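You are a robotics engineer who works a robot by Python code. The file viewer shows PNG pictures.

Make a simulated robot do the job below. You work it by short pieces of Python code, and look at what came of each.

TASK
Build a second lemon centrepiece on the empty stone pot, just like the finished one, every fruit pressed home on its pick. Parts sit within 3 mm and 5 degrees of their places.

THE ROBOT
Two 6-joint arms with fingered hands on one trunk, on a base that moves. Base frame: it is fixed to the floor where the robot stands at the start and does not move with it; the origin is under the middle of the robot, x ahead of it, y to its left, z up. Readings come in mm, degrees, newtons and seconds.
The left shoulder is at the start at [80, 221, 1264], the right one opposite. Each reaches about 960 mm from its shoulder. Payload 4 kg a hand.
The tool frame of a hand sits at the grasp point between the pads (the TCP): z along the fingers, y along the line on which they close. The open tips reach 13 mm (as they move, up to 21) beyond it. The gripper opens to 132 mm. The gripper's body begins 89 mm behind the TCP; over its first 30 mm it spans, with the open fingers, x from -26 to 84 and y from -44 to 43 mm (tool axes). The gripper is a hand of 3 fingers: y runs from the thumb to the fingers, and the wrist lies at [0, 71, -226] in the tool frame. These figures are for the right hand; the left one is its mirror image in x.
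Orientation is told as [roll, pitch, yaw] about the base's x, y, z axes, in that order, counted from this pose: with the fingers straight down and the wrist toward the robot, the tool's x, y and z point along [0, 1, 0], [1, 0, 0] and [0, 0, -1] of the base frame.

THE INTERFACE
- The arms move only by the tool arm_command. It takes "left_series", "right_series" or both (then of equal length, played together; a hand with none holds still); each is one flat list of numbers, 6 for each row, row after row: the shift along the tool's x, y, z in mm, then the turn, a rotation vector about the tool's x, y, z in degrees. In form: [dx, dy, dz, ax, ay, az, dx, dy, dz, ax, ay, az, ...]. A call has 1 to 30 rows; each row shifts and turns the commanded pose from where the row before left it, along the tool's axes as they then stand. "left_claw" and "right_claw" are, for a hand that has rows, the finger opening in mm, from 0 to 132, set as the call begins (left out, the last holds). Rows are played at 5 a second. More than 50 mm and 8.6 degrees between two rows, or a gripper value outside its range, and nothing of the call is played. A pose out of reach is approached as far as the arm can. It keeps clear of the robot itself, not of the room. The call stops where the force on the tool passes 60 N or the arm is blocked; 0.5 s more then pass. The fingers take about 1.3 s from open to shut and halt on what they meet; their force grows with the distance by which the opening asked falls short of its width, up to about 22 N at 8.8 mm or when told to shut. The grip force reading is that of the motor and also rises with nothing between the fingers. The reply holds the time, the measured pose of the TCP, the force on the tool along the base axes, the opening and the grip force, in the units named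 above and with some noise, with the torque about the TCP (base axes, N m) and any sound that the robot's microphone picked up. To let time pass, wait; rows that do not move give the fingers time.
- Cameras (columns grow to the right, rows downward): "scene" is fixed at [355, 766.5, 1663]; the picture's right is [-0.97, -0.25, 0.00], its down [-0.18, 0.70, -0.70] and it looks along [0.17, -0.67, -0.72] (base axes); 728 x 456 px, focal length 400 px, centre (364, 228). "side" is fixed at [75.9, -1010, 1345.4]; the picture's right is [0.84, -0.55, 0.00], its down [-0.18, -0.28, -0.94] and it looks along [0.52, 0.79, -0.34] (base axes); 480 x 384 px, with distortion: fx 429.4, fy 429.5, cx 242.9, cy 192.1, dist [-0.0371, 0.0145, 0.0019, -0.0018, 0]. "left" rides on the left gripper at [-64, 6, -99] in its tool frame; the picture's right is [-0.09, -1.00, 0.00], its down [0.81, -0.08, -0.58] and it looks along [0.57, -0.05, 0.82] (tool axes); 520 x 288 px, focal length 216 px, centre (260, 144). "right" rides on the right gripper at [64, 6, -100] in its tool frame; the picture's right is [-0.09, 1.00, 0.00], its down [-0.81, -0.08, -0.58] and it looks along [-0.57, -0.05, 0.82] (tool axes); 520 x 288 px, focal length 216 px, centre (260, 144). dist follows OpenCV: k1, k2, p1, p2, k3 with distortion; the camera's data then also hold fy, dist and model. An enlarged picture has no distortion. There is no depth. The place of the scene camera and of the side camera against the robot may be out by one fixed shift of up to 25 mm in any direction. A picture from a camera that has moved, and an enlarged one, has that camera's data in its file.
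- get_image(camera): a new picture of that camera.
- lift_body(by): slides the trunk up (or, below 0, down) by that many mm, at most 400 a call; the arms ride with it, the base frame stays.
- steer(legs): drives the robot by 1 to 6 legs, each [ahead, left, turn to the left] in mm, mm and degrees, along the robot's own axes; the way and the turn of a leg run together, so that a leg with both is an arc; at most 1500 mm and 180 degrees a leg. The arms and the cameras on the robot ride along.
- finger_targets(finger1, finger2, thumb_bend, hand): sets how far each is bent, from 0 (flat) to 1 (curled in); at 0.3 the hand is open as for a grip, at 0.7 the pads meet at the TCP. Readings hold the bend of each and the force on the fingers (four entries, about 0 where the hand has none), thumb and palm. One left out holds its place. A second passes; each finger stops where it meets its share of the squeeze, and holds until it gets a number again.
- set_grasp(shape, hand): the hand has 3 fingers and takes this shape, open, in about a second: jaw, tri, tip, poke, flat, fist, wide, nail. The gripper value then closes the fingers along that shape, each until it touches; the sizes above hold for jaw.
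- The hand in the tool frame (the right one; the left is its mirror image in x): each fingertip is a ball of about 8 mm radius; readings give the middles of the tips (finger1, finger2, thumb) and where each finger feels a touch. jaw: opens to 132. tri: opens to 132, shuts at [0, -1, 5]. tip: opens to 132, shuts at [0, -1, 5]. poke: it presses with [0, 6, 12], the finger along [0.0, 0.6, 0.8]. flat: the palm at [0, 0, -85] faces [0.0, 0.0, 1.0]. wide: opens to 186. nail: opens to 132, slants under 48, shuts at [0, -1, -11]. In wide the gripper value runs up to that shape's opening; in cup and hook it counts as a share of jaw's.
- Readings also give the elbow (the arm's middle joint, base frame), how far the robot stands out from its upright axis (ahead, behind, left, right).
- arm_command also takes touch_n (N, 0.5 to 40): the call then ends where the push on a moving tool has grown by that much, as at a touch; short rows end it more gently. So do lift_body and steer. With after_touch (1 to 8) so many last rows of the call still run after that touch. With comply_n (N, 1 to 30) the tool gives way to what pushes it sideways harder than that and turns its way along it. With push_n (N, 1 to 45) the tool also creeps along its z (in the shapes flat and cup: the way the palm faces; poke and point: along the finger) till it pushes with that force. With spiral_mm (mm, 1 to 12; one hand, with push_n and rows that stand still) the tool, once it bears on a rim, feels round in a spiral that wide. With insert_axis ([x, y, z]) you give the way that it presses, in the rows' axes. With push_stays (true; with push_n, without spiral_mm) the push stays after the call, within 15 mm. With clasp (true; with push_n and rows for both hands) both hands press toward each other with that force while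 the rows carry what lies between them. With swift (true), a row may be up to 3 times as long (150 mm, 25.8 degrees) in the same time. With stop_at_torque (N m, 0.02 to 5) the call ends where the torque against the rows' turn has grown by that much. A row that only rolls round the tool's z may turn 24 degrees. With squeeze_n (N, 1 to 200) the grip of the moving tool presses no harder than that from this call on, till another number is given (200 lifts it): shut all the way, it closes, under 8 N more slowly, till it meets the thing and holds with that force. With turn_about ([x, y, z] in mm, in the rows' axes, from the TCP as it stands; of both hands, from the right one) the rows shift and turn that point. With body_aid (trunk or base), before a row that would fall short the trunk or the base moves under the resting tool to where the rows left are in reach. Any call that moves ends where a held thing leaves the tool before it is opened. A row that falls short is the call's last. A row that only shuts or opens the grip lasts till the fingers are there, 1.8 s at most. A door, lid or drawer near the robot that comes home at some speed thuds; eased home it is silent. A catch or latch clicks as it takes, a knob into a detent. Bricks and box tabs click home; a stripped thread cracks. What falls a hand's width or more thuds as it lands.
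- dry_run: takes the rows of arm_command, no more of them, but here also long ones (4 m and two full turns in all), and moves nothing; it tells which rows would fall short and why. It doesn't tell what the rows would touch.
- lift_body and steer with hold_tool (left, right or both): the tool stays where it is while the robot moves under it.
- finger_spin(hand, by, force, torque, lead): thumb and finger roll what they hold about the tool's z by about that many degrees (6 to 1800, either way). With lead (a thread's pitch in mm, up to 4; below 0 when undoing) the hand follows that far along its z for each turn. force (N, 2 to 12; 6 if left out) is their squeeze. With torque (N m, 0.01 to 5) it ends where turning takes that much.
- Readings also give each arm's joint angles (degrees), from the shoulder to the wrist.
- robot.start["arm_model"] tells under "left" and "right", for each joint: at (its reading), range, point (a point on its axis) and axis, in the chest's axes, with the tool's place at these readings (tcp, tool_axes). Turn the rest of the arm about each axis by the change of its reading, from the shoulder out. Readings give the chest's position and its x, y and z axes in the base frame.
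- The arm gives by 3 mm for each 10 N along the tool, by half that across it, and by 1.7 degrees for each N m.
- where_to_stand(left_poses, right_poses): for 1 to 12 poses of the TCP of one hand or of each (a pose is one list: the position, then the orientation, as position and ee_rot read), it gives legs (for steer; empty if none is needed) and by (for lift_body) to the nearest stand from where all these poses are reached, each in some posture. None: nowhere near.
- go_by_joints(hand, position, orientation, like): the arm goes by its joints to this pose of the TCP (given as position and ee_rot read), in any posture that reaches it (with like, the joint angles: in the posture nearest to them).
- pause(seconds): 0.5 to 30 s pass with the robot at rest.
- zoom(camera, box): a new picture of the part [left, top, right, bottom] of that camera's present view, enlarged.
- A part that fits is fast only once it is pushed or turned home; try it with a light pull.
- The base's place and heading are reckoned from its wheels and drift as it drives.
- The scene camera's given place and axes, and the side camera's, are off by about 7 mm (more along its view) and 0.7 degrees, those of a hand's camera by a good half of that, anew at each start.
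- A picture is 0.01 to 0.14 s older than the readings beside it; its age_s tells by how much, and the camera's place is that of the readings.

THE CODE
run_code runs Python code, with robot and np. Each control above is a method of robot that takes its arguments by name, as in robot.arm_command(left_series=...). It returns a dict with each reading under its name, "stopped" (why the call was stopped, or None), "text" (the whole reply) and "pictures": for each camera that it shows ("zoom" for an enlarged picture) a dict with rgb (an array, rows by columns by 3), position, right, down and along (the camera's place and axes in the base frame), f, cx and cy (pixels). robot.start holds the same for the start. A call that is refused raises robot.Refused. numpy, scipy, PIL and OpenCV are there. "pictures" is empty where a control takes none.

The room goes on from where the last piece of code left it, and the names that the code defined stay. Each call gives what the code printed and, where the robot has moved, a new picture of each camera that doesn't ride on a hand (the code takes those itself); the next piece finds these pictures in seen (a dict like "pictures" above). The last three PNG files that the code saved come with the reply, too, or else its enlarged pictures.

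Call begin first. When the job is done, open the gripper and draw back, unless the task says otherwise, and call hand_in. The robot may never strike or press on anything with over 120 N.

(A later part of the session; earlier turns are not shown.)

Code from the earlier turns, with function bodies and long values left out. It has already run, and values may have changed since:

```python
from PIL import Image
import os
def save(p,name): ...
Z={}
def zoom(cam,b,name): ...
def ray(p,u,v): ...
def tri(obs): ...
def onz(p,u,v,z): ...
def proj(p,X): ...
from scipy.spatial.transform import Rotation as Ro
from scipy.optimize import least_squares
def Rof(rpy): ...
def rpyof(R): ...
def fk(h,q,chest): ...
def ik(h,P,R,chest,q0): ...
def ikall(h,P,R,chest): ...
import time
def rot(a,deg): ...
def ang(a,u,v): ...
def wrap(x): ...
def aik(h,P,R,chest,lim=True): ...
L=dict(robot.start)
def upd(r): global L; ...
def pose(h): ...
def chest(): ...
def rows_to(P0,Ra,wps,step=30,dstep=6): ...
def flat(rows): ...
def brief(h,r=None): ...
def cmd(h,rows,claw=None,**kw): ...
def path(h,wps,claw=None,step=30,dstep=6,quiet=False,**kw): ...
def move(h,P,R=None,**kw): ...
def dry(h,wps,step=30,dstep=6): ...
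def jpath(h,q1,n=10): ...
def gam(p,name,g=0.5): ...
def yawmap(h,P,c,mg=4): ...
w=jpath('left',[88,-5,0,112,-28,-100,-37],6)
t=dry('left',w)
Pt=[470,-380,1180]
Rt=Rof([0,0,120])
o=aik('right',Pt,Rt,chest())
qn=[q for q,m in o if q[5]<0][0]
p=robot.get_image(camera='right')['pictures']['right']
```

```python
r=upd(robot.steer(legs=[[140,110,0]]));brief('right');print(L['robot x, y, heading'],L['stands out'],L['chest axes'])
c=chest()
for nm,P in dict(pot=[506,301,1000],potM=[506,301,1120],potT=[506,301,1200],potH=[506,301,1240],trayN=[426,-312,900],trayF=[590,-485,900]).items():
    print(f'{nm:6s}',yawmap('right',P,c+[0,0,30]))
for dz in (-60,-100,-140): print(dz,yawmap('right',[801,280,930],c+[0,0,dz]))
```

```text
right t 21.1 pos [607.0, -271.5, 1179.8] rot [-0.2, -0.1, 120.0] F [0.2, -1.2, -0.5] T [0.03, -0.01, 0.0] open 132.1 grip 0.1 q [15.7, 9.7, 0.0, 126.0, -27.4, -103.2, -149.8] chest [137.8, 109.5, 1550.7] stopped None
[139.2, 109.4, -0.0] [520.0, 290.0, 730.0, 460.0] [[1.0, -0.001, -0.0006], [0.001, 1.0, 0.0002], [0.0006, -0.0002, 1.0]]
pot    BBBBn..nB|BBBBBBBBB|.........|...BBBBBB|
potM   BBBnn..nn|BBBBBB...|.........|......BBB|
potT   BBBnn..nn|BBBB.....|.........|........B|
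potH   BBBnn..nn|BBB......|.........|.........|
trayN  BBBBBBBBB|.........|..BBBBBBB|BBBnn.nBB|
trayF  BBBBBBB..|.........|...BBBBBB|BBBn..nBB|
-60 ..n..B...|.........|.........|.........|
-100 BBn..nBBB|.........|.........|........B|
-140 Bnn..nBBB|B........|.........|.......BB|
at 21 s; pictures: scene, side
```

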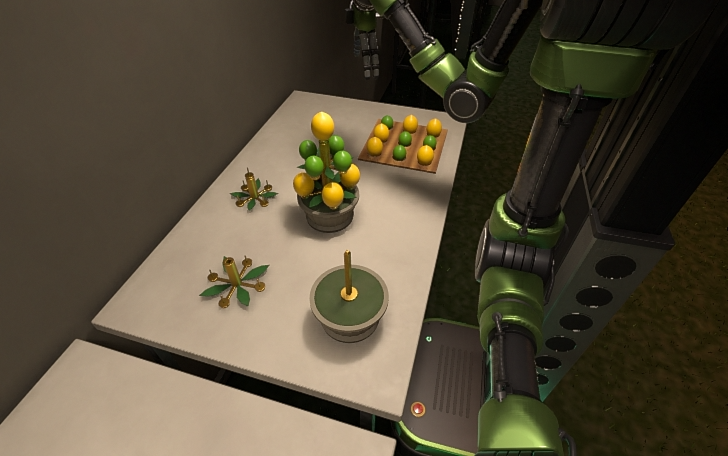

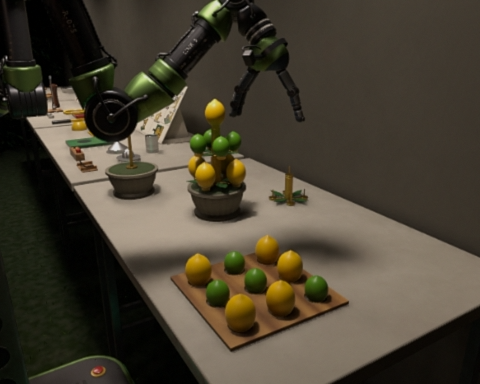

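```python
import cv2
def segd(X,a,b):
    d=b-a;t=np.clip((X-a)@d/(d@d),0,1);return np.linalg.norm(X-(a+t[:,None]*d),axis=1)
def cyl(c,r,z0,z1):
    th=np.linspace(0,2*np.pi,16,endpoint=False)
    return np.array([[c[0]+r*np.cos(t),c[1]+r*np.sin(t),z] for t in th for z in np.linspace(z0,z1,4)])
OBS={'model':np.r_[cyl([651,0],90,866,1040),cyl([651,0],73,1040,1108),cyl([651,0],27,1108,1198)],'new':np.r_[cyl([506,301],85,866,960),cyl([506,301],8,960,1100)]}
def clear(h,P,R,c,keys=None,hand=True):
    o=[(q,m) for q,m in aik(h,P,R,c) if q[5]<0]
    if not o: return None
    q,m=o[0];p,r,pts=fk(h,q,c);S,E,W=pts[1],pts[3],pts[5]
    n=np.cross([0,0,1.],W-S);n/=np.linalg.norm(n);sx=1 if h=='right' else -1
    caps=[(S,E,65),(E-n*25,E+n*25,68),(pts[4],W,50),(W-n*30,W+n*30,52),(W,P+R@[0,0,-125],45)]
    hc=[(P+R@[0,60,-50],P+R@[0,-60,-50],28),(P+R@[0,70,0],P+R@[0,-70,0],22),(P+R@[0,0,-110],P+R@[64*sx,6,-110],26)]
    out={}
    for k,X in OBS.items():
        cc=caps+(hc if (hand and k=='model') else [])
        out[k]=round(min(segd(X,a,b).min()-rr for a,b,rr in cc))
    return q,m,out
def check(h,wps,c=None,P0=None,Ra=None):
    c=chest() if c is None else c
    if P0 is None: P0,Ra=pose(h)
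    rows=rows_to(P0,Ra,wps,25,5);P=P0.copy();R=Ra.copy();qp=None;mm=99;cl={};jump=0
    for i,r in enumerate(rows):
        P=P+R@r[:3];R=R@Ro.from_rotvec(np.radians(r[3:])).as_matrix()
        o=clear(h,P,R,c)
        if o is None: print('no ik at',i,P,rpyof(R));return False
        q,m,out=o;mm=min(mm,m)
        if qp is not None: jump=max(jump,np.abs(q-qp).max())
        qp=q
        for k,v in out.items(): cl[k]=min(cl.get(k,999),v)
    ok=mm>1.5 and jump<40 and min(cl.values())>20
    if not ok or VERB: print('check',ok,'margin',round(mm,1),'jump',round(jump),'clear',cl,'q',qp.round())
    return ok
VERB=True
def go(h,wps,**kw):
    if not check(h,wps): raise RuntimeError('check failed')
    t=dry(h,wps,40,8)
    if not t.startswith('every'): raise RuntimeError(t)
    kw.setdefault('step',40);kw.setdefault('dstep',7)
    r=path(h,wps,**kw)
    if r['stopped']: raise RuntimeError('stopped '+str(r['stopped']))
    return r
def Y(y): return Rof([0,0,y])
def wait(s=0.5): return upd(robot.pause(seconds=s))
def img(cam):
    r=robot.get_image(camera=cam);return r['pictures'][cam]
def zat(cam,X,size,name=None,base=None):
    # enlarged picture about the world point X; size = box width in px
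    b=base or (robot.start['pictures'][cam] if cam in('scene','side') else img(cam))
    H,W=b['rgb'].shape[:2];u,v=proj(b,X);w=size;hh=size*H/W
    u=np.clip(u,w/2,W-w/2);v=np.clip(v,hh/2,H-hh/2)
    p=robot.zoom(camera=cam,box=[float(u-w/2),float(v-hh/2),float(u+w/2),float(v+hh/2)])['pictures']['zoom'];p['cam']=cam
    if cam in('left','right'): p['tcp']=pose(cam)
    if name: Z[name]=p;save(p,name+'.png')
    return p
TV=[]
for k,(P,yaw) in enumerate([([470,-420,1040],115),([420,-380,1020],80),([470,-330,1030],35)]):
    go('right',[(P,Y(yaw))]);wait()
    p=img('right');p['tcp']=pose('right');TV.append(p);save(p,f't{k}.png')
```

```text
check True margin 8.9 jump 3 clear {'model': 158, 'new': 370} q [  47.   -6.    0.  118.  -12.  -73. -163.]
right t 23.0 pos [470.7, -418.1, 1040.3] rot [0.0, 0.1, 115.2] F [0.0, 0.4, -0.6] T [0.0, 0.04, 0.01] open 132.1 grip 0.0 q [47.7, -6.2, 0.0, 117.9, -11.4, -73.2, -163.4] chest [137.9, 109.9, 1550.7] stopped None
check True margin 14.0 jump 5 clear {'model': 259, 'new': 378} q [  43.  -12.    0.  120.  -33.  -85. -127.]
right t 25.4 pos [418.8, -381.1, 1022.3] rot [-0.1, 0.1, 80.2] F [0.3, -0.5, 0.9] T [-0.01, -0.01, -0.02] open 132.1 grip 0.0 q [43.2, -12.6, 0.0, 120.8, -32.6, -84.3, -127.0] chest [138.5, 110.6, 1551.7] stopped None
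no ik at 8 [ 464.8 -335.1 1029.2] [-0.   0.  39.5]
Traceback (most recent call last):
  File "code15", line 60, in <module>
    go('right',[(P,Y(yaw))]);wait()
    ~~^^^^^^^^^^^^^^^^^^^^^^
  File "code15", line 38, in go
    if not check(h,wps): raise RuntimeError('check failed')
                         ^^^^^^^^^^^^^^^^^^^^^^^^^^^^^^^^^^
RuntimeError: check failed
at 26 s; pictures: scene, side, t0.png, t1.png
```

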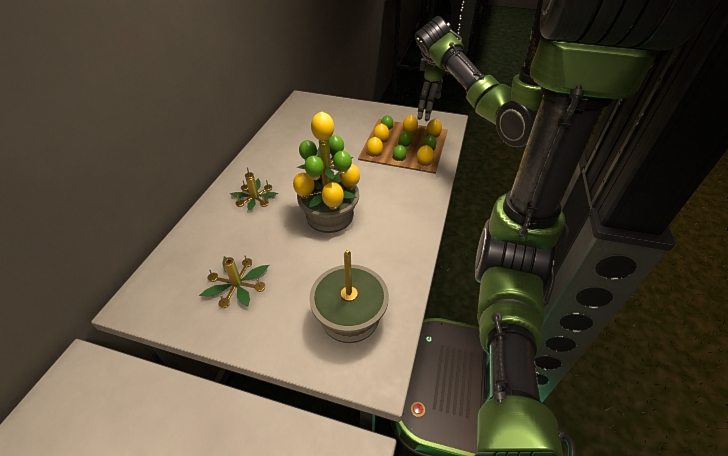

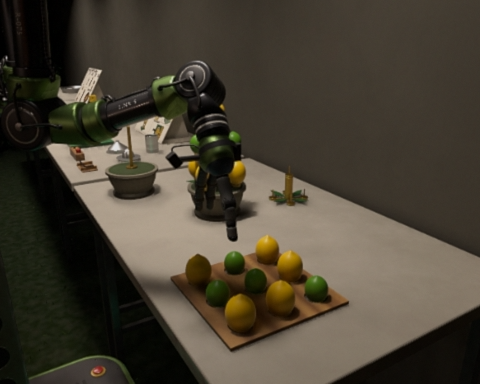

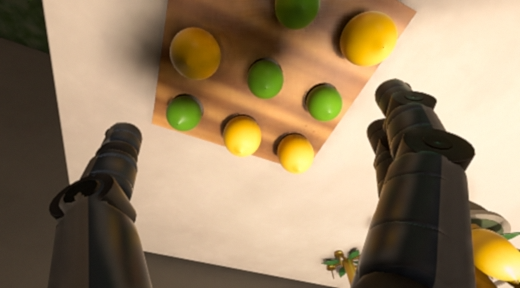

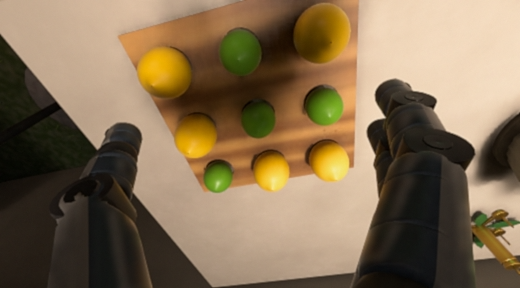

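```python
TC=np.array([508,-398,900.])
TV=[]
def trayview(k):
    wait();p=zat('right',TC,300,f't{k}');TV.append(p)
trayview(0)
def lookpose(X,R,d):
    # TCP pose so that the right camera looks at X from distance d
    a=np.array([-0.57,-0.05,0.82]);a/=np.linalg.norm(a)
    return np.array(X)-R@(np.array([64,6,-100])+a*d)
for k,(R,d) in enumerate([(Y(55)@rot([0,1,0],20),270),(Y(90)@rot([0,1,0],30),260),(Y(112)@rot([0,1,0],10),270),(Y(100)@rot([1,0,0],20)@rot([0,1,0],15),270)]):
    P=lookpose(TC,R,d);print(P,rpyof(R))
    try: go('right',[(P,R)])
    except RuntimeError as e: print(e);continue
    trayview(k+1)
```

```text
[ 477.1 -367.2 1044.9] [20.  0. 55.]
no ik at 6 [ 477.1 -367.2 1044.9] [20.  0. 55.]
check failed
[ 491.7 -391.  1040.2] [30.  0. 90.]
check True margin 13.9 jump 5 clear {'model': 201, 'new': 380} q [  28.   10.    0.   95.  -50. -101. -141.]
right t 28.1 pos [491.3, -391.8, 1039.3] rot [30.0, 0.0, 89.9] F [0.1, -0.1, 0.2] T [-0.02, 0.01, 0.02] open 132.1 grip 0.0 q [28.5, 9.4, 0.0, 94.9, -49.6, -101.1, -141.2] chest [141.0, 110.8, 1551.3] stopped None
[ 442.6 -416.3 1035.2] [ 10.   0. 112.]
check True margin 10.8 jump 6 clear {'model': 209, 'new': 378} q [  44.   -7.    0.  117.  -23.  -76. -161.]
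right t 30.2 pos [441.4, -415.9, 1036.4] rot [9.9, -0.2, 112.0] F [-0.3, 0.0, -0.6] T [0.02, 0.0, 0.01] open 132.1 grip 0.0 q [44.0, -7.0, 0.0, 117.5, -22.9, -76.5, -161.2] chest [138.2, 110.0, 1551.2] stopped None
[ 443.8 -353.3 1029.5] [ 15.  20. 100.]
check True margin 17.9 jump 8 clear {'model': 144, 'new': 380} q [  20.  -16.    0.  117.  -59.  -81. -124.]
right t 32.1 pos [445.0, -353.3, 1029.6] rot [15.0, 20.1, 99.9] F [-0.1, 0.1, 0.4] T [0.06, -0.02, -0.02] open 132.1 grip 0.1 q [19.8, -16.0, 0.0, 117.3, -58.6, -80.9, -124.1] chest [138.1, 110.4, 1551.2] stopped None
at 33 s; pictures: scene, side, t2.png, t3.png, t4.png
```

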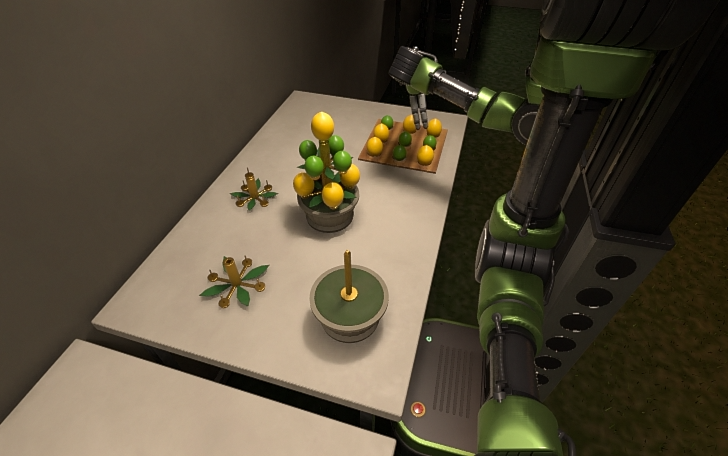

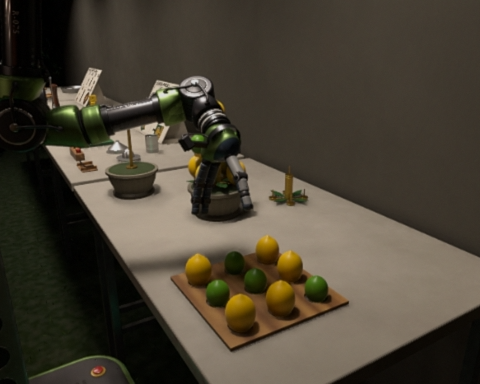

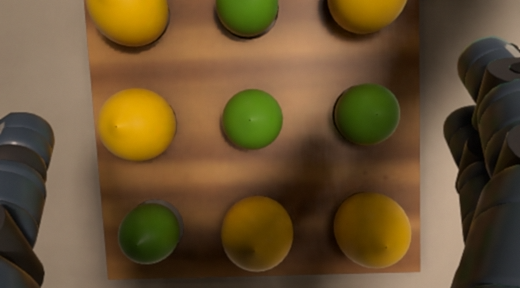

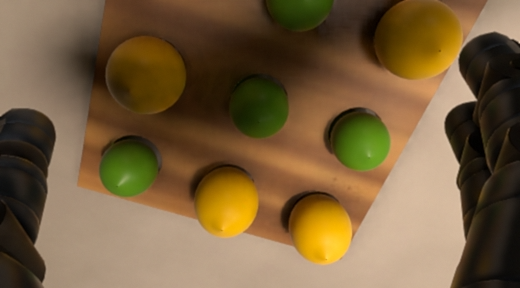

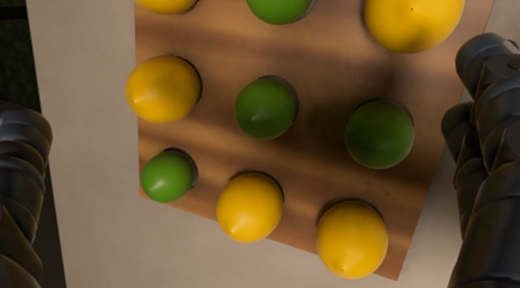

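```python
from scipy import ndimage as ndi
CAL={c:np.zeros(6) for c in('right','left','scene','side')}
def cor(p,cal=None):
    x=(CAL if cal is None else cal)[p['cam']]
    M=np.array([p['right'],p['down'],p['along']],float).T
    U,_,Vt=np.linalg.svd(M);M=U@Vt
    q=dict(p);q['position']=np.array(p['position'])+M@x[:3];M=M@Ro.from_rotvec(np.radians(x[3:])).as_matrix()
    q['right'],q['down'],q['along']=M.T;return q
def rays(p,uv):
    uv=np.atleast_2d(uv);d=p['along']+np.outer((uv[:,0]-p['cx'])/p['f'],p['right'])+np.outer((uv[:,1]-p['cy'])/p['f'],p['down'])
    return d/np.linalg.norm(d,axis=1)[:,None]
def projn(p,X):
    q=np.atleast_2d(X)-p['position'];w=q@p['along']
    return np.c_[p['cx']+p['f']*(q@p['right'])/w,p['cy']+p['f']*(q@p['down'])/w]
def smat(a,c,ax=(0,0,1)):
    ax=np.array(ax,float);ax/=np.linalg.norm(ax);return np.eye(3)/a+(1/c-1/a)*np.outer(ax,ax)
def outline(p,C,a,c,ax=(0,0,1),n=72):
    S=smat(a,c,ax);o=S@(p['position']-C);D=np.linalg.norm(o);e=o/D
    u=np.cross(e,[0.3,0.5,0.1]);u/=np.linalg.norm(u);v=np.cross(e,u);th=np.linspace(0,2*np.pi,n,endpoint=False)
    X=e/D+np.sqrt(1-1/D**2)*(np.outer(np.cos(th),u)+np.outer(np.sin(th),v))
    X=X@np.linalg.inv(S)+C;return projn(p,X),X
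def eres(p,uv,C,a,c,ax=(0,0,1)):
    S=smat(a,c,ax);o=S@(p['position']-C);d=rays(p,uv)@S;d/=np.linalg.norm(d,axis=1)[:,None]
    return (np.linalg.norm(np.cross(o,d),axis=1)-1)*a
def feat(p):
    a=cv2.GaussianBlur(np.asarray(p['rgb']).astype(np.float32),(0,0),0.7)
    return (a[...,1]-a[...,2])/(a.sum(2)+12)
def edges(p,C,a,c,ax=(0,0,1),srch=8,th=0.27):
    F=feat(p);uv,X=outline(p,C,a,c,ax);ctr=projn(p,C)[0];ppm=p['f']/np.linalg.norm(C-p['position']);out=[]
    H,W=F.shape
    for w in uv:
        n=(w-ctr)/np.linalg.norm(w-ctr);s=np.arange(-srch*ppm,srch*ppm,0.25);pts=w+np.outer(s,n)
        ok=(pts[:,0]>1)&(pts[:,0]<W-2)&(pts[:,1]>1)&(pts[:,1]<H-2)
        if not ok.all(): continue
        f=ndi.map_coordinates(F,[pts[:,1]-.5,pts[:,0]-.5],order=1)
        if f[0]<th: continue
        k=np.argmax(f<th)
        if k==0: continue
        out.append(pts[k-1]+(pts[k]-pts[k-1])*(f[k-1]-th)/(f[k-1]-f[k]))
    return np.array(out).reshape(-1,2)
FR=np.array([[420.7,-480.1],[505.4,-483.3],[589.8,-485.6],[424.4,-396.3],[508.4,-398.5],[593,-401.4],[426.7,-311.8],[511.2,-315.2],[597,-317.7]])
KIND=[0,0,1,1,1,0,0,1,0]
for k,c in (('b0','side'),('b1','side'),('a2','side'),('b2','scene'),('a0','scene'),('a1','scene'),('rod','scene')): Z[k]['cam']=c
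SH=np.array([[26,33.],[21.5,26]]);ZC=np.array([901.,893.])
def FC(i): return np.r_[FR[i],ZC[KIND[i]]]
def show(ps,name,fn):
    ims=[]
    for p in ps:
        a=np.ascontiguousarray(p['rgb']).astype(np.uint8).copy();fn(a,p);ims.append(a)
    W=max(a.shape[1] for a in ims);H=max(a.shape[0] for a in ims);n=len(ims);cols=min(2,n);rws=(n+cols-1)//cols
    o=np.zeros((H*rws,W*cols,3),np.uint8)
    for i,a in enumerate(ims): o[(i//cols)*H:(i//cols)*H+a.shape[0],(i%cols)*W:(i%cols)*W+a.shape[1]]=a
    Image.fromarray(o).save(name)
def dots(a,uv,col=(255,0,0),r=1):
    for u,v in np.atleast_2d(uv):
        if abs(u)<5000 and abs(v)<5000: cv2.circle(a,(int((u-.5)*16),int((v-.5)*16)),int(r*16),col,-1,cv2.LINE_AA,4)
def dr(a,p):
    for i in range(9):
        dots(a,outline(cor(p),FC(i),*SH[KIND[i]])[0],r=.6);dots(a,edges(cor(p),FC(i),*SH[KIND[i]],srch=12),(0,0,255),.8)
show(TV+[Z['b0'],Z['b2']],'o.png',dr)
```

```text
at 33 s; pictures: o.png
```

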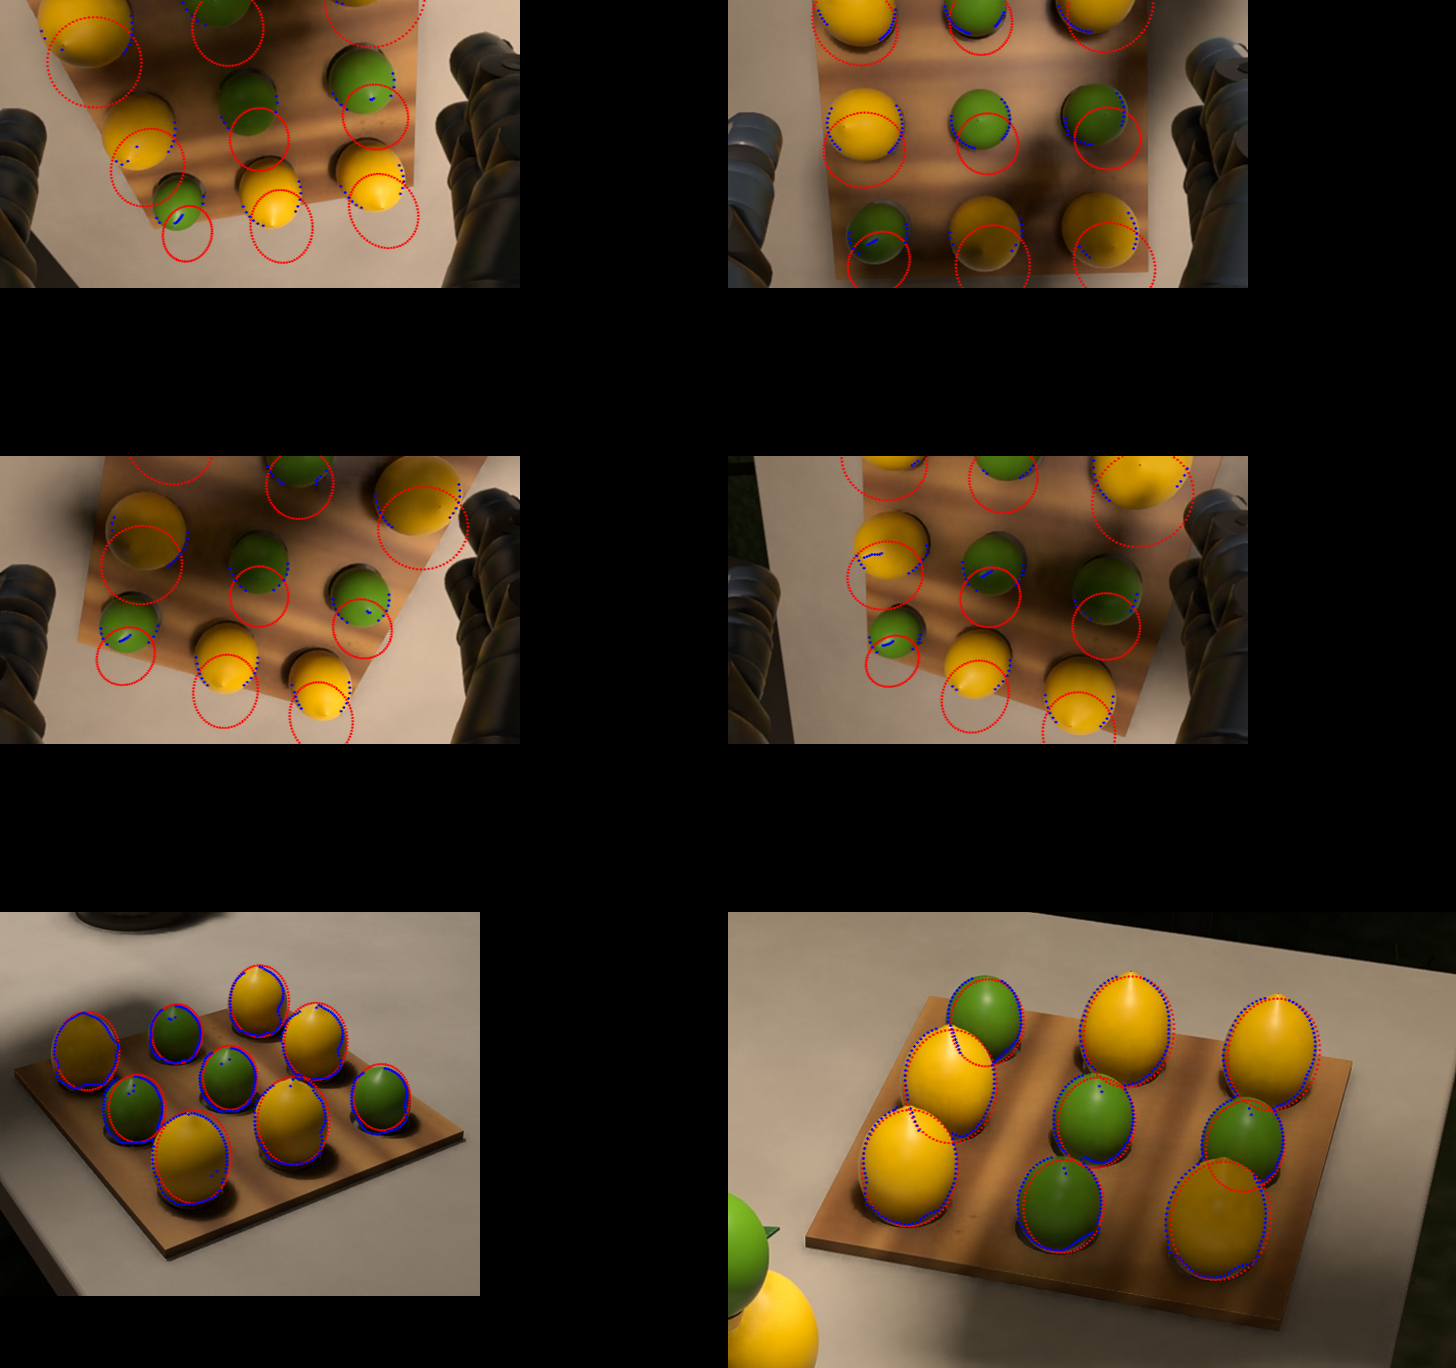

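```python
X,e=tri([(TV[0],246,103),(TV[1],253,119),(TV[2],259,106),(TV[3],266,108)]);print(X,e)
sh=X-FC(4);print(sh)
FR+=sh[:2];ZC+=sh[2]
for c in('scene','side'):
    b=robot.start['pictures'][c];CAL[c][:3]=np.array([b['right'],b['down'],b['along']])@sh
def edges(p,C,a,c,ax=(0,0,1),srch=8,th=0.27):
    F=feat(p);uv,X=outline(p,C,a,c,ax);ctr=projn(p,C)[0];ppm=p['f']/np.linalg.norm(C-p['position']);out=[]
    A=np.asarray(p['rgb']).astype(np.float32);H,W=F.shape
    for j,w in enumerate(uv):
        t=uv[(j+1)%len(uv)]-uv[j-1];n=np.array([t[1],-t[0]]);n/=np.linalg.norm(n)
        if n@(w-ctr)<0:n=-n
        s=np.arange(-srch*ppm,srch*ppm,0.25);pts=w+np.outer(s,n)
        if not((pts[:,0]>4)&(pts[:,0]<W-4)&(pts[:,1]>4)&(pts[:,1]<H-4)).all(): continue
        f=ndi.map_coordinates(F,[pts[:,1]-.5,pts[:,0]-.5],order=1)
        ks=np.where((f[:-1]>=th)&(f[1:]<th))[0]
        if len(ks)==0: continue
        k=ks[np.argmin(np.abs(s[ks]))]
        s2=np.arange(-3.5,3.51,.25);p2=pts[k]+np.outer(s2,n)
        col=np.stack([ndi.map_coordinates(A[...,i],[p2[:,1]-.5,p2[:,0]-.5],order=1) for i in range(3)],1)
        g=np.linalg.norm(ndi.gaussian_filter1d(col,2.5,axis=0,order=1),axis=1);m=np.argmax(g)
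        if m in(0,len(g)-1) or g[m]<1.5: continue
        out.append(p2[m])
    return np.array(out).reshape(-1,2)
FV=TV+[Z['b0'],Z['b2']]
PT=[]  # point observations: (picture, name, uv)
PTS={}
def bundle(srch,verbose=True):
    global FR,ZC,SH
    ob=[(k,i,edges(cor(p),FC(i),*SH[KIND[i]],srch=srch)) for k,p in enumerate(FV) for i in range(9)]
    ob=[o for o in ob if len(o[2])>12]
    names=sorted(PTS);pics=list(FV)
    for p,n,uv in PT:
        if not any(p is q for q in pics): pics.append(p)
    hv=[k for k,p in enumerate(pics) if p['cam'] in('left','right')]
    pidx=[[p is q for q in pics].index(True) for p,n,uv in PT]
    cams=['right','left','scene','side']
    def un(x):
        cal={c:x[6*i:6*i+6] for i,c in enumerate(cams)};fr=x[24:42].reshape(9,2);zc=x[42:44];s=x[44:48].reshape(2,2);shf=x[48:51]
        pt=x[51:51+3*len(names)].reshape(-1,3);nz=x[51+3*len(names):].reshape(-1,6);return cal,fr,zc,s,shf,pt,nz
    def f(x):
        cal,fr,zc,s,shf,pt,nz=un(x)
        cp=[cor(p,{p['cam']:cal[p['cam']]+(nz[hv.index(k)] if k in hv else 0)}) for k,p in enumerate(pics)];r=[]
        for k,i,uv in ob:
            e=eres(cp[k],uv,np.r_[fr[i],zc[KIND[i]]],*s[KIND[i]])/0.4
            r.append(np.sign(e)*np.sqrt(np.log1p(e*e))*.5)
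        for k,(p,n,uv) in zip(pidx,PT):
            X=pt[names.index(n)];r.append((projn(cp[k],X)[0]-uv)*np.linalg.norm(X-p['position'])/p['f']/.35)
        for c in('right','left'): r.append(cal[c]/[3,3,3,.5,.5,.5])
        for c in('scene','side'):
            b=robot.start['pictures'][c];r.append((cal[c]-np.r_[np.array([b['right'],b['down'],b['along']])@shf,0,0,0])/[5,5,10,.6,.6,.6])
        r.append(shf/20);r.append((nz/[.3,.3,.3,.08,.08,.08]).ravel())
        return np.concatenate(r)
    x0=np.r_[np.concatenate([CAL[c] for c in cams]),FR.ravel(),ZC,SH.ravel(),sh,np.array([PTS[n] for n in names]).ravel(),np.zeros(6*len(hv))]
    s=least_squares(f,x0,max_nfev=25,x_scale='jac')
    cal,FR,ZC,SH,shf,pt,nz=un(s.x)
    for c in cams: CAL[c]=cal[c].copy()
    for n,X in zip(names,pt): PTS[n]=X.copy()
    sd=np.sqrt(np.diag(np.linalg.pinv(s.jac.T@s.jac)))
    if verbose:
        print('cost',s.cost,len(s.fun));print({c:CAL[c].round(2).tolist() for c in cams},'sd',sd[:6].round(2).tolist());print(FR.tolist() and FR.round(1).tolist(),ZC,sd[42],SH.ravel(),shf);print('nz',nz.round(2).tolist())
        for j,n in enumerate(names): print(n,PTS[n],sd[51+3*j:54+3*j],[(projn(cor(p),PTS[n])[0]-uv).round(1).tolist() for p,m,uv in PT if m==n])
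t=time.time();bundle(7,False);bundle(4);print(time.time()-t)
def dr(a,p):
    for i in range(9):
        dots(a,outline(cor(p),FC(i),*SH[KIND[i]])[0],r=.6)
show(FV,'o.png',dr)
```

```text
[ 490.2 -404.2  869.7] [1.2 1.1 0.4 1.5]
[-18.2  -5.7 -23.3]
cost 277.52473218136487 3027
{'right': [1.79, 2.88, 3.49, -0.15, 0.35, 0.26], 'left': [-0.0, 0.0, -0.0, 0.0, -0.0, 0.0], 'scene': [10.6, 18.22, 22.36, 0.18, 0.25, 0.14], 'side': [-5.9, 21.19, 6.93, 0.06, -0.22, 0.09]} sd [1.08, 0.96, 1.65, 0.12, 0.14, 0.17]
[[406.6, -480.5], [490.6, -484.0], [574.5, -487.4], [410.0, -396.5], [493.9, -399.9], [577.9, -403.3], [413.3, -312.6], [497.3, -316.2], [581.5, -319.2]] [881.4 874. ] 0.9816249207355745 [26.4 33.7 22.4 26.8] [ -8.5  -0.5 -22.3]
nz [[-0.13, 0.15, -0.36, -0.07, -0.02, -0.01], [0.03, -0.42, -0.19, 0.14, -0.01, 0.02], [-0.22, 0.02, 0.1, -0.02, -0.08, -0.02], [0.34, 0.29, 0.49, -0.05, 0.12, 0.02]]
18.32065486907959
at 33 s; pictures: o.png
```

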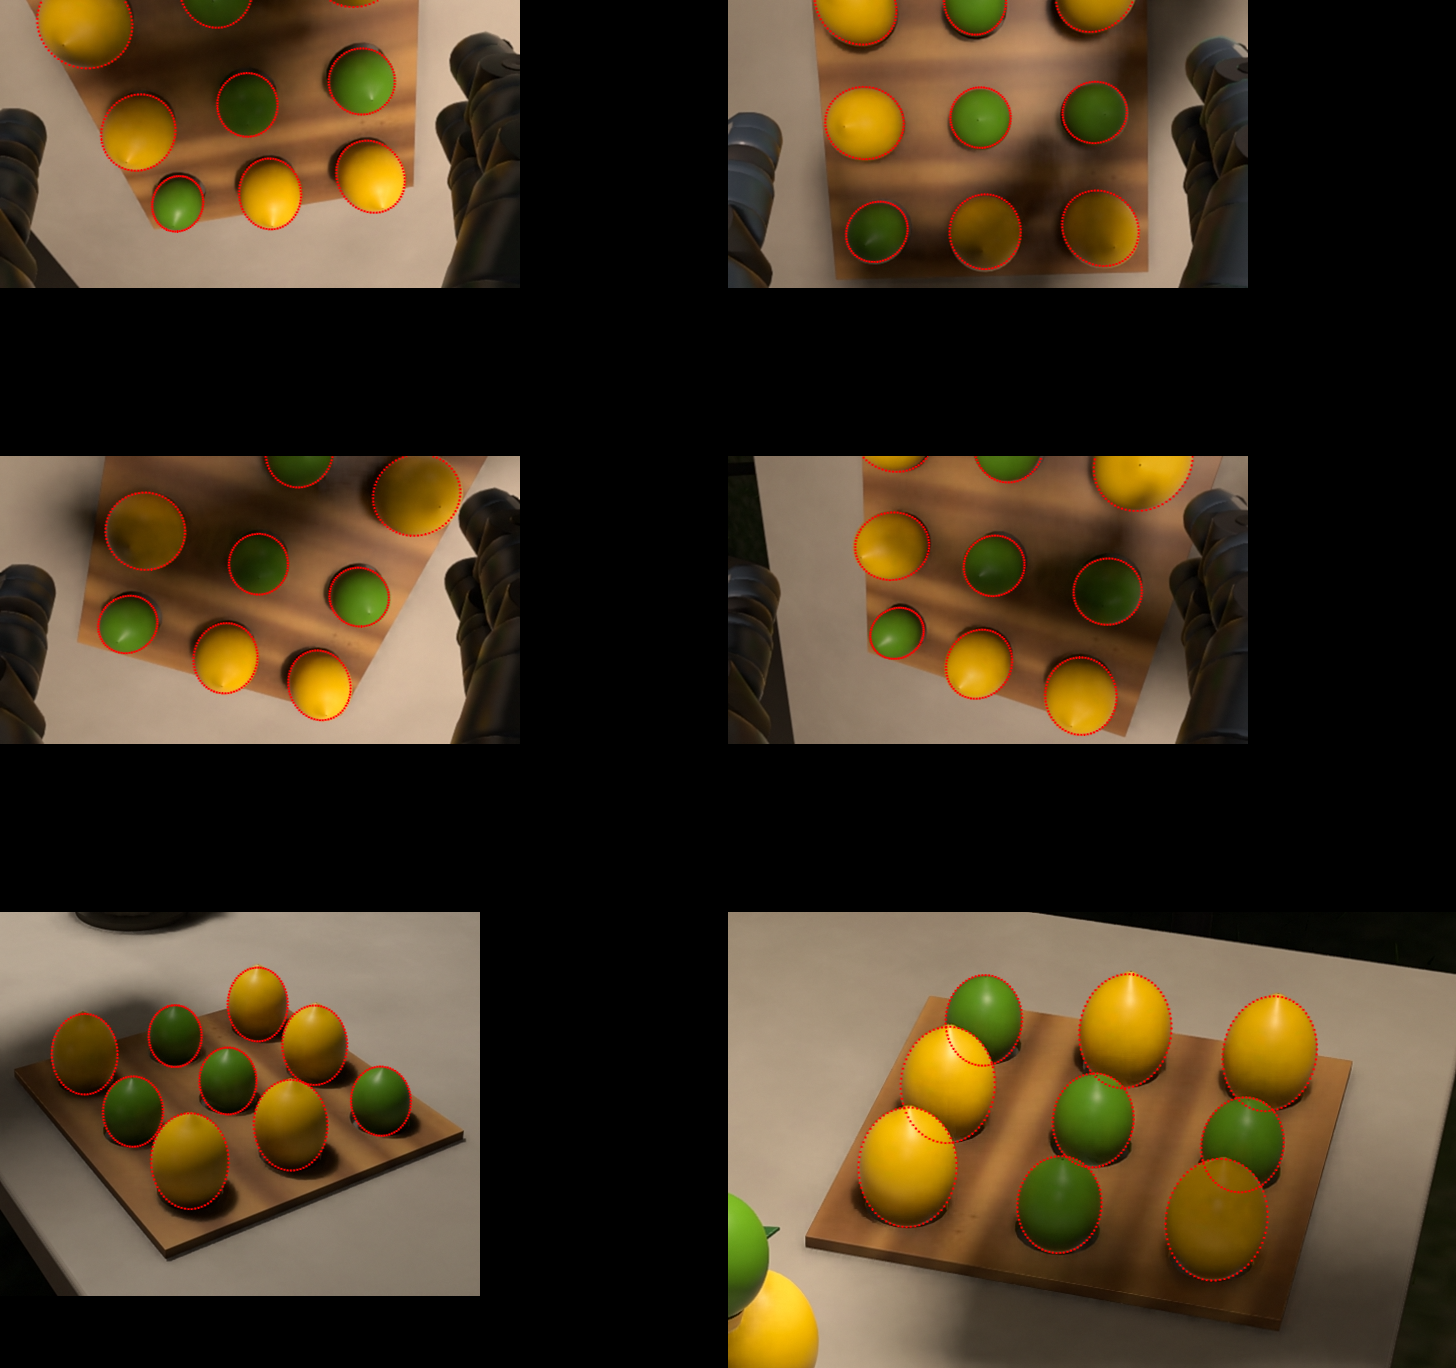

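```python
MC=np.array([639,0.]);PC=np.array([494,301.])
def setobs(stage=0):
    OBS['model']=np.r_[cyl(MC,90,846,1020),cyl(MC,73,1020,1088),cyl(MC,27,1088,1178)]
    OBS['new']=np.r_[cyl(PC,85,846,940),cyl(PC,8,940,1080)]
    if stage>=1: OBS['new']=np.r_[cyl(PC,90,846,1020),cyl(PC,8,940,1080)]
    if stage>=2: OBS['new']=OBS['model']+np.r_[PC-MC,0]
setobs()
r=upd(robot.lift_body(by=25));print(L['trunk travel left (down, up)'],L['chest position'])
def sho(): return chest()[:2]+[77.7,-221]
def polar(az,rad,z,yrel):
    s=sho();return np.array([s[0]+rad*np.cos(np.radians(az)),s[1]+rad*np.sin(np.radians(az)),z]),Y(az+yrel)
for z in (1000,1060,1120):
  for rad in (230,260,290):
    print(z,rad,[ (lambda o: None if o is None else (round(o[1]),o[2]['model']))(clear('right',*polar(az,rad,z,145),chest())) for az in (-20,0,15,30,45)])
W=[polar(-40,300,1060,145)]+[polar(az,250,1060,145) for az in (-20,0,20,40)]+[polar(55,330,1100,145),([470,230,1170],Y(185))]
print(check('right',W),dry('right',W))
```

```text
[-829.0, 11.0] [139.1, 110.2, 1575.3]
1000 230 [(21, 163), (21, 90), (21, 46), (21, 44), (21, 91)]
1000 260 [(23, 146), (23, 72), (23, 22), (23, 22), (23, 80)]
1000 290 [(26, 130), (26, 56), (26, 2), (26, 6), (26, 75)]
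1060 230 [(11, 171), (11, 98), (11, 55), (11, 53), (11, 96)]
1060 260 [(14, 154), (14, 81), (14, 33), (14, 34), (14, 86)]
1060 290 [(17, 138), (17, 66), (17, 5), (17, 12), (17, 81)]
1120 230 [(2, 186), (2, 111), (2, 66), (2, 64), (2, 110)]
1120 260 [(5, 169), (5, 94), (5, 41), (5, 42), (5, 99)]
1120 290 [(9, 152), (9, 78), (9, 19), (9, 25), (9, 94)]
check True margin 12.4 jump 5 clear {'model': 33, 'new': 166} q [ -61.    8.    0.  121.  -33. -102. -139.]
True every row is in reach
right fingertips at the last pose, as now bent (base frame): [[396.0, 212.0, 1163.0], [394.0, 236.0, 1163.0], [543.0, 237.0, 1164.0]]
at 34 s; pictures: scene, side
```

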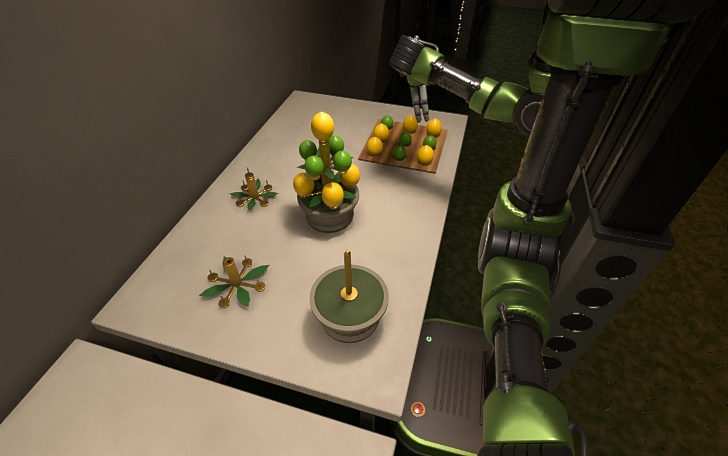

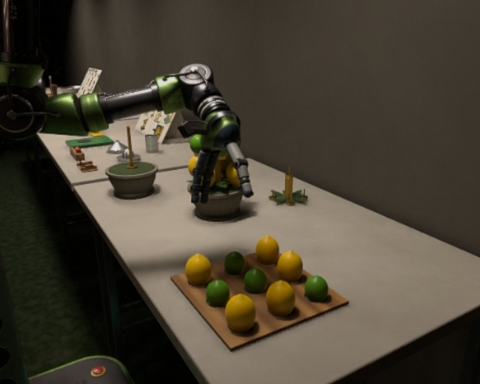

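```python
go('right',W,claw=80);wait()
ROD=np.r_[PC,1074.]
p=img('right');p['cam']='right';save(p,'right.png')
zat('right',np.r_[PC,1020],220,'r0',base=cor(p))
zat('right',ROD,90,'r0t',base=cor(p))
```

```text
check True margin 12.4 jump 5 clear {'model': 33, 'new': 166} q [ -61.    8.    0.  121.  -33. -102. -139.]
right t 38.7 pos [468.4, 231.8, 1168.4] rot [0.1, -0.2, -175.1] F [0.2, 0.6, 0.0] T [-0.01, 0.02, 0.03] open 81.3 grip 0.0 q [-61.8, 8.1, 0.0, 120.9, -33.3, -102.2, -138.5] chest [138.9, 112.2, 1575.0] stopped None
at 39 s; pictures: scene, side, right.png, r0.png, r0t.png
```

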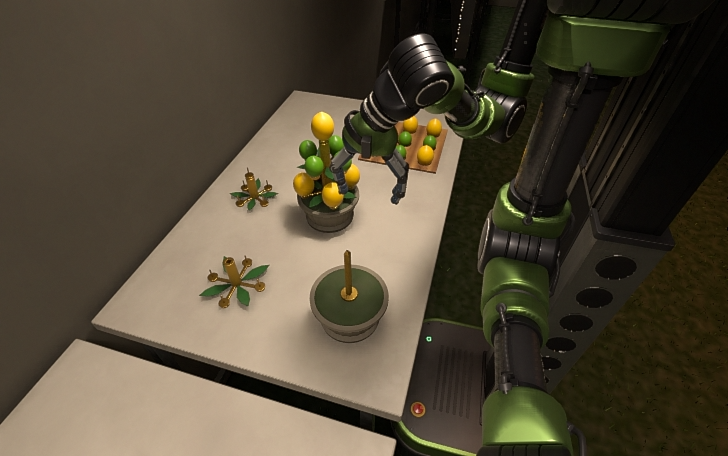

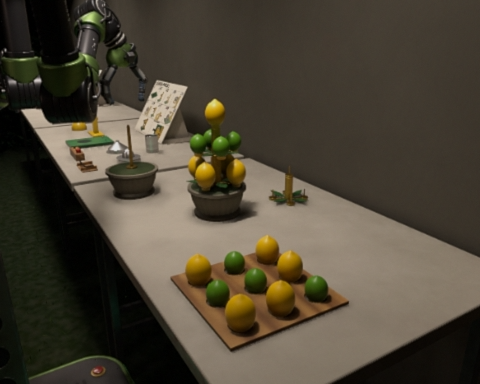

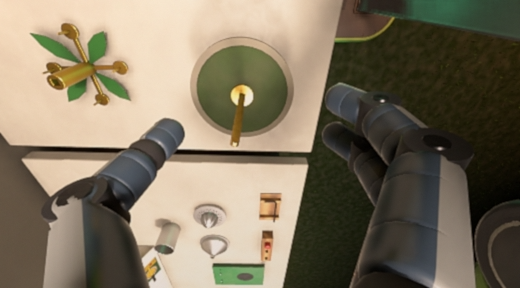

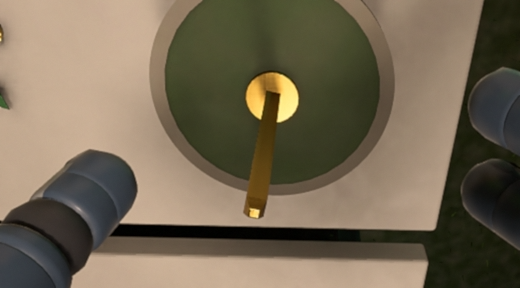

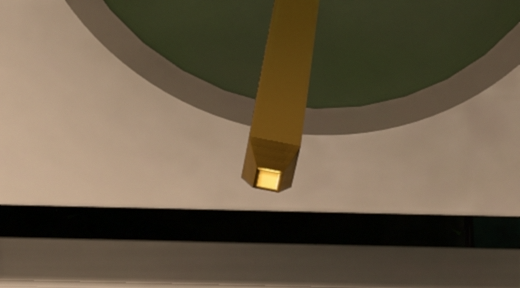

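```python
def hz(X,size,name=None,cam='right'):
    p=img(cam);p['cam']=cam
    return zat(cam,X,size,name,base=cor(p))
RV=[]
for k,(P,R) in enumerate([([494,301,1110],Y(210)),([494,301,1110],Y(180)),([494,301,1105],Y(145))]):
    go('right',[(P,R)],claw=110);wait()
    RV.append(hz(ROD-[0,0,8],90,f'r{k+1}t'));RV.append(hz(np.r_[PC,942],90,f'r{k+1}b'))
def dr(a,p): pass
show(RV,'o.png',dr)
for k in (1,2,3):
    for s in 'tb': os.remove(f'r{k}{s}.png')
```

```text
check True margin 16.6 jump 3 clear {'model': 190, 'new': 110} q [ -60.   11.    0.  106.  -19.  -81. -153.]
right t 40.8 pos [493.5, 299.1, 1109.8] rot [-0.1, 0.1, -150.0] F [0.6, 0.5, -0.4] T [0.0, 0.01, -0.02] open 110.8 grip 0.1 q [-60.2, 11.0, 0.0, 106.2, -19.1, -81.6, -153.1] chest [138.8, 112.0, 1575.0] stopped None
check True margin 21.0 jump 4 clear {'model': 211, 'new': 110} q [ -63.   15.    0.  100.  -35.  -94. -126.]
right t 42.9 pos [496.1, 301.4, 1111.8] rot [0.1, 0.0, -179.9] F [0.1, 0.3, -0.8] T [-0.03, -0.01, 0.04] open 110.8 grip 0.2 q [-63.4, 15.2, 0.0, 100.6, -35.1, -94.2, -126.2] chest [139.0, 112.4, 1575.0] stopped None
check True margin 2.7 jump 4 clear {'model': 181, 'new': 105} q [ -64.   21.    0.   91.  -43. -112.  -98.]
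right t 45.2 pos [492.1, 300.2, 1104.4] rot [-0.1, 0.0, 145.1] F [-0.7, 0.2, 0.8] T [-0.02, 0.04, 0.0] open 110.8 grip 0.1 q [-64.5, 20.6, 0.0, 91.6, -43.4, -112.5, -97.7] chest [139.1, 112.7, 1575.0] stopped None
at 46 s; pictures: scene, side, o.png
```

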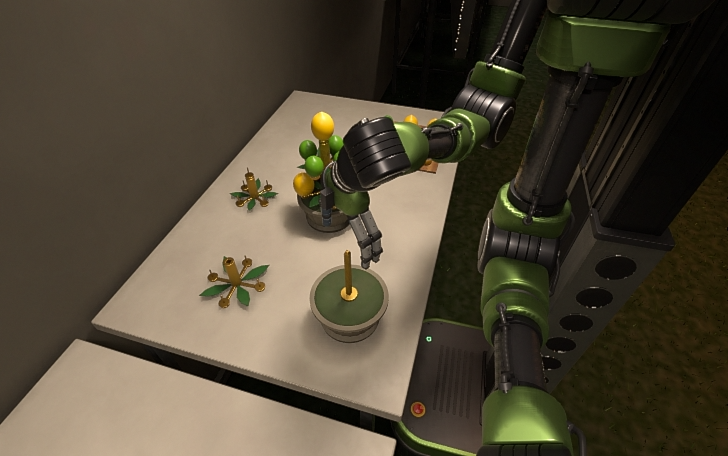

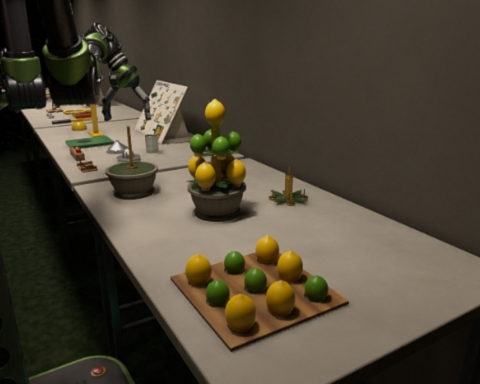

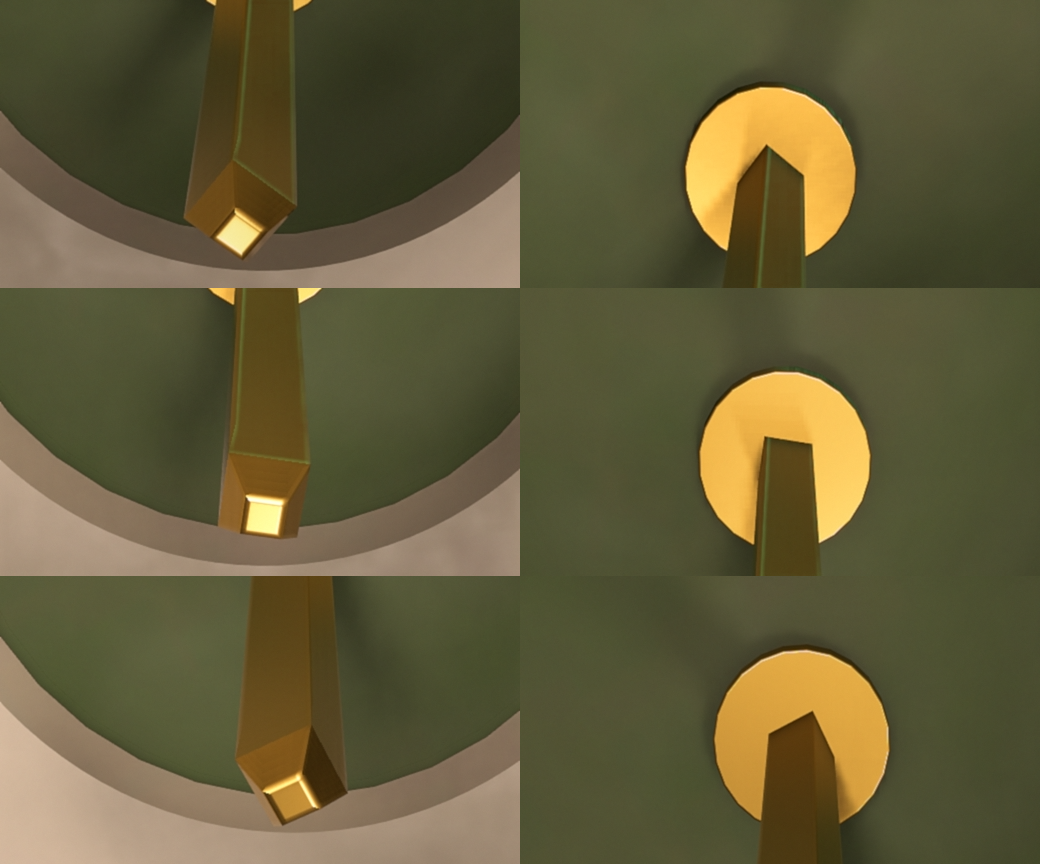

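```python
PTS['rodtip']=np.r_[PC,1076.];PTS['collar']=np.r_[PC,942.]
PT+= [(Z['r1t'],'rodtip',(239,235)),(Z['r2t'],'rodtip',(263,228)),(Z['r3t'],'rodtip',(291,224)),(Z['r0t'],'rodtip',(268,179)),(Z['rod'],'rodtip',(345,73)),(Z['b1'],'rodtip',(210,43)),
      (Z['r1b'],'collar',(251,172)),(Z['r2b'],'collar',(265,172)),(Z['r3b'],'collar',(282,162)),(Z['r0'],'collar',(272,97)),(Z['rod'],'collar',(358,346)),(Z['b1'],'collar',(226,218))]
bundle(3)
def az(v): return np.degrees(np.arctan2(v[1],v[0]))
zt=PTS['rodtip'][2]-8
for n,pts in (('r1t',[(184,217),(234,160),(297,205)]),('r2t',[(229,165),(310,175)]),('r3t',[(236,185),(311,149),(348,216)])):
    X=[onz(cor(Z[n]),*uv,zt) for uv in pts]
    print([(round(np.linalg.norm(b-a),2),round(az(b-a)%90,1)) for a,b in zip(X,X[1:])],(X[0]+X[-1])/2)
```

```text
cost 250.23555686068244 3013
{'right': [2.65, 2.83, 1.69, -0.27, 0.23, 0.23], 'left': [-0.0, -0.0, 0.0, -0.0, -0.0, -0.0], 'scene': [9.83, 23.21, 11.47, 0.26, 0.21, 0.12], 'side': [-5.51, 20.49, 0.12, 0.1, -0.24, 0.11]} sd [0.58, 0.76, 0.82, 0.11, 0.1, 0.07]
[[406.3, -481.0], [491.0, -484.5], [575.8, -488.0], [409.7, -396.1], [494.3, -399.6], [579.1, -403.1], [413.0, -311.6], [497.7, -315.1], [582.7, -318.2]] [880.9 873.5] 0.9336849815706253 [26.7 34.  22.6 27.1] [ -8.7   2.8 -22.1]
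nz [[-0.1, 0.07, -0.37, -0.03, 0.01, -0.01], [0.05, -0.38, -0.23, 0.14, 0.0, 0.03], [-0.27, 0.01, 0.11, -0.01, -0.09, -0.03], [0.35, 0.27, 0.48, -0.05, 0.13, 0.02], [0.05, -0.19, -0.02, 0.04, 0.01, 0.0], [0.15, 0.14, 0.02, -0.03, 0.03, 0.0], [0.05, -0.14, -0.02, 0.03, 0.01, 0.0], [-0.22, 0.02, -0.03, -0.01, -0.07, -0.0], [0.13, 0.06, 0.02, -0.02, 0.04, 0.02], [0.07, 0.04, 0.02, -0.01, 0.02, 0.01], [-0.15, 0.09, 0.03, -0.03, -0.05, -0.02], [-0.1, 0.05, 0.0, -0.02, -0.04, -0.01]]
collar [492.9 306.1 944. ] [0.5 0.5 1.2] [[2.4, 1.2], [1.4, 0.8], [-2.8, 1.8], [-0.7, 0.4], [0.5, 0.0], [0.1, 0.1]]
rodtip [ 493.2  306.8 1078. ] [0.5 0.5 1.1] [[1.2, -4.5], [3.7, 3.4], [1.3, -3.5], [-4.2, 0.5], [-0.3, 0.3], [-0.1, -0.2]]
[(np.float64(9.92), np.float64(74.4)), (np.float64(9.69), np.float64(76.5))] [ 492.8  308.2 1070. ]
[(np.float64(9.84), np.float64(77.0))] [ 492.4  302.6 1070. ]
[(np.float64(10.0), np.float64(76.9)), (np.float64(9.82), np.float64(77.0))] [ 494.2  307.9 1070. ]
at 46 s; pictures: none, as the robot has not moved
```

```python
PC=np.array([493.1,306.6]);MC=np.array([639,4.]);setobs()
H1=np.array([789,286.])
for dz in (-110,-130,-150):
    print(dz,[ (lambda o: None if o is None else (o[0].round().tolist(),round(o[1]),o[2]))(clear('right',np.r_[H1,z],Y(194),chest()+[0,0,dz])) for z in (910,1000,1050)])
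go('right',[([520,300,1150],Y(170)),([690,290,1160],Y(185))])
print(clear('right',np.array([690,290,1030.]),Y(185),chest()+[0,0,-130]))
```

```text
-110 [([-37.0, 47.0, 0.0, 32.0, -21.0, -43.0, -146.0], 26, {'model': 76, 'new': 130}), ([-37.0, 43.0, 0.0, 54.0, -17.0, -61.0, -154.0], 18, {'model': 88, 'new': 151}), ([-37.0, 44.0, 0.0, 61.0, -16.0, -68.0, -156.0], 16, {'model': 91, 'new': 166})]
-130 [([-37.0, 45.0, 0.0, 39.0, -20.0, -48.0, -149.0], 23, {'model': 65, 'new': 124}), ([-37.0, 43.0, 0.0, 57.0, -16.0, -64.0, -155.0], 17, {'model': 81, 'new': 145}), ([-37.0, 45.0, 0.0, 63.0, -15.0, -71.0, -157.0], 15, {'model': 87, 'new': 160})]
-150 [([-37.0, 44.0, 0.0, 44.0, -18.0, -52.0, -151.0], 21, {'model': 56, 'new': 119}), ([-37.0, 44.0, 0.0, 60.0, -16.0, -67.0, -156.0], 16, {'model': 73, 'new': 140}), ([-37.0, 46.0, 0.0, 65.0, -15.0, -73.0, -158.0], 14, {'model': 79, 'new': 153})]
check True margin 4.9 jump 5 clear {'model': 168, 'new': 114} q [ -44.   33.    0.   81.  -24.  -82. -144.]
right t 48.2 pos [689.8, 289.4, 1160.4] rot [0.1, 0.0, -174.8] F [-0.2, -0.1, 0.1] T [-0.03, 0.0, 0.02] open 110.8 grip 0.0 q [-44.5, 32.7, 0.0, 81.9, -24.3, -82.2, -144.5] chest [140.0, 112.7, 1575.6] stopped None
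(array([ -44.3,   32.5,    0. ,   81.6,  -24.2,  -82. , -144.3]), np.float64(27.740185554034582), {'model': 110, 'new': 111})
at 48 s; pictures: scene, side
```

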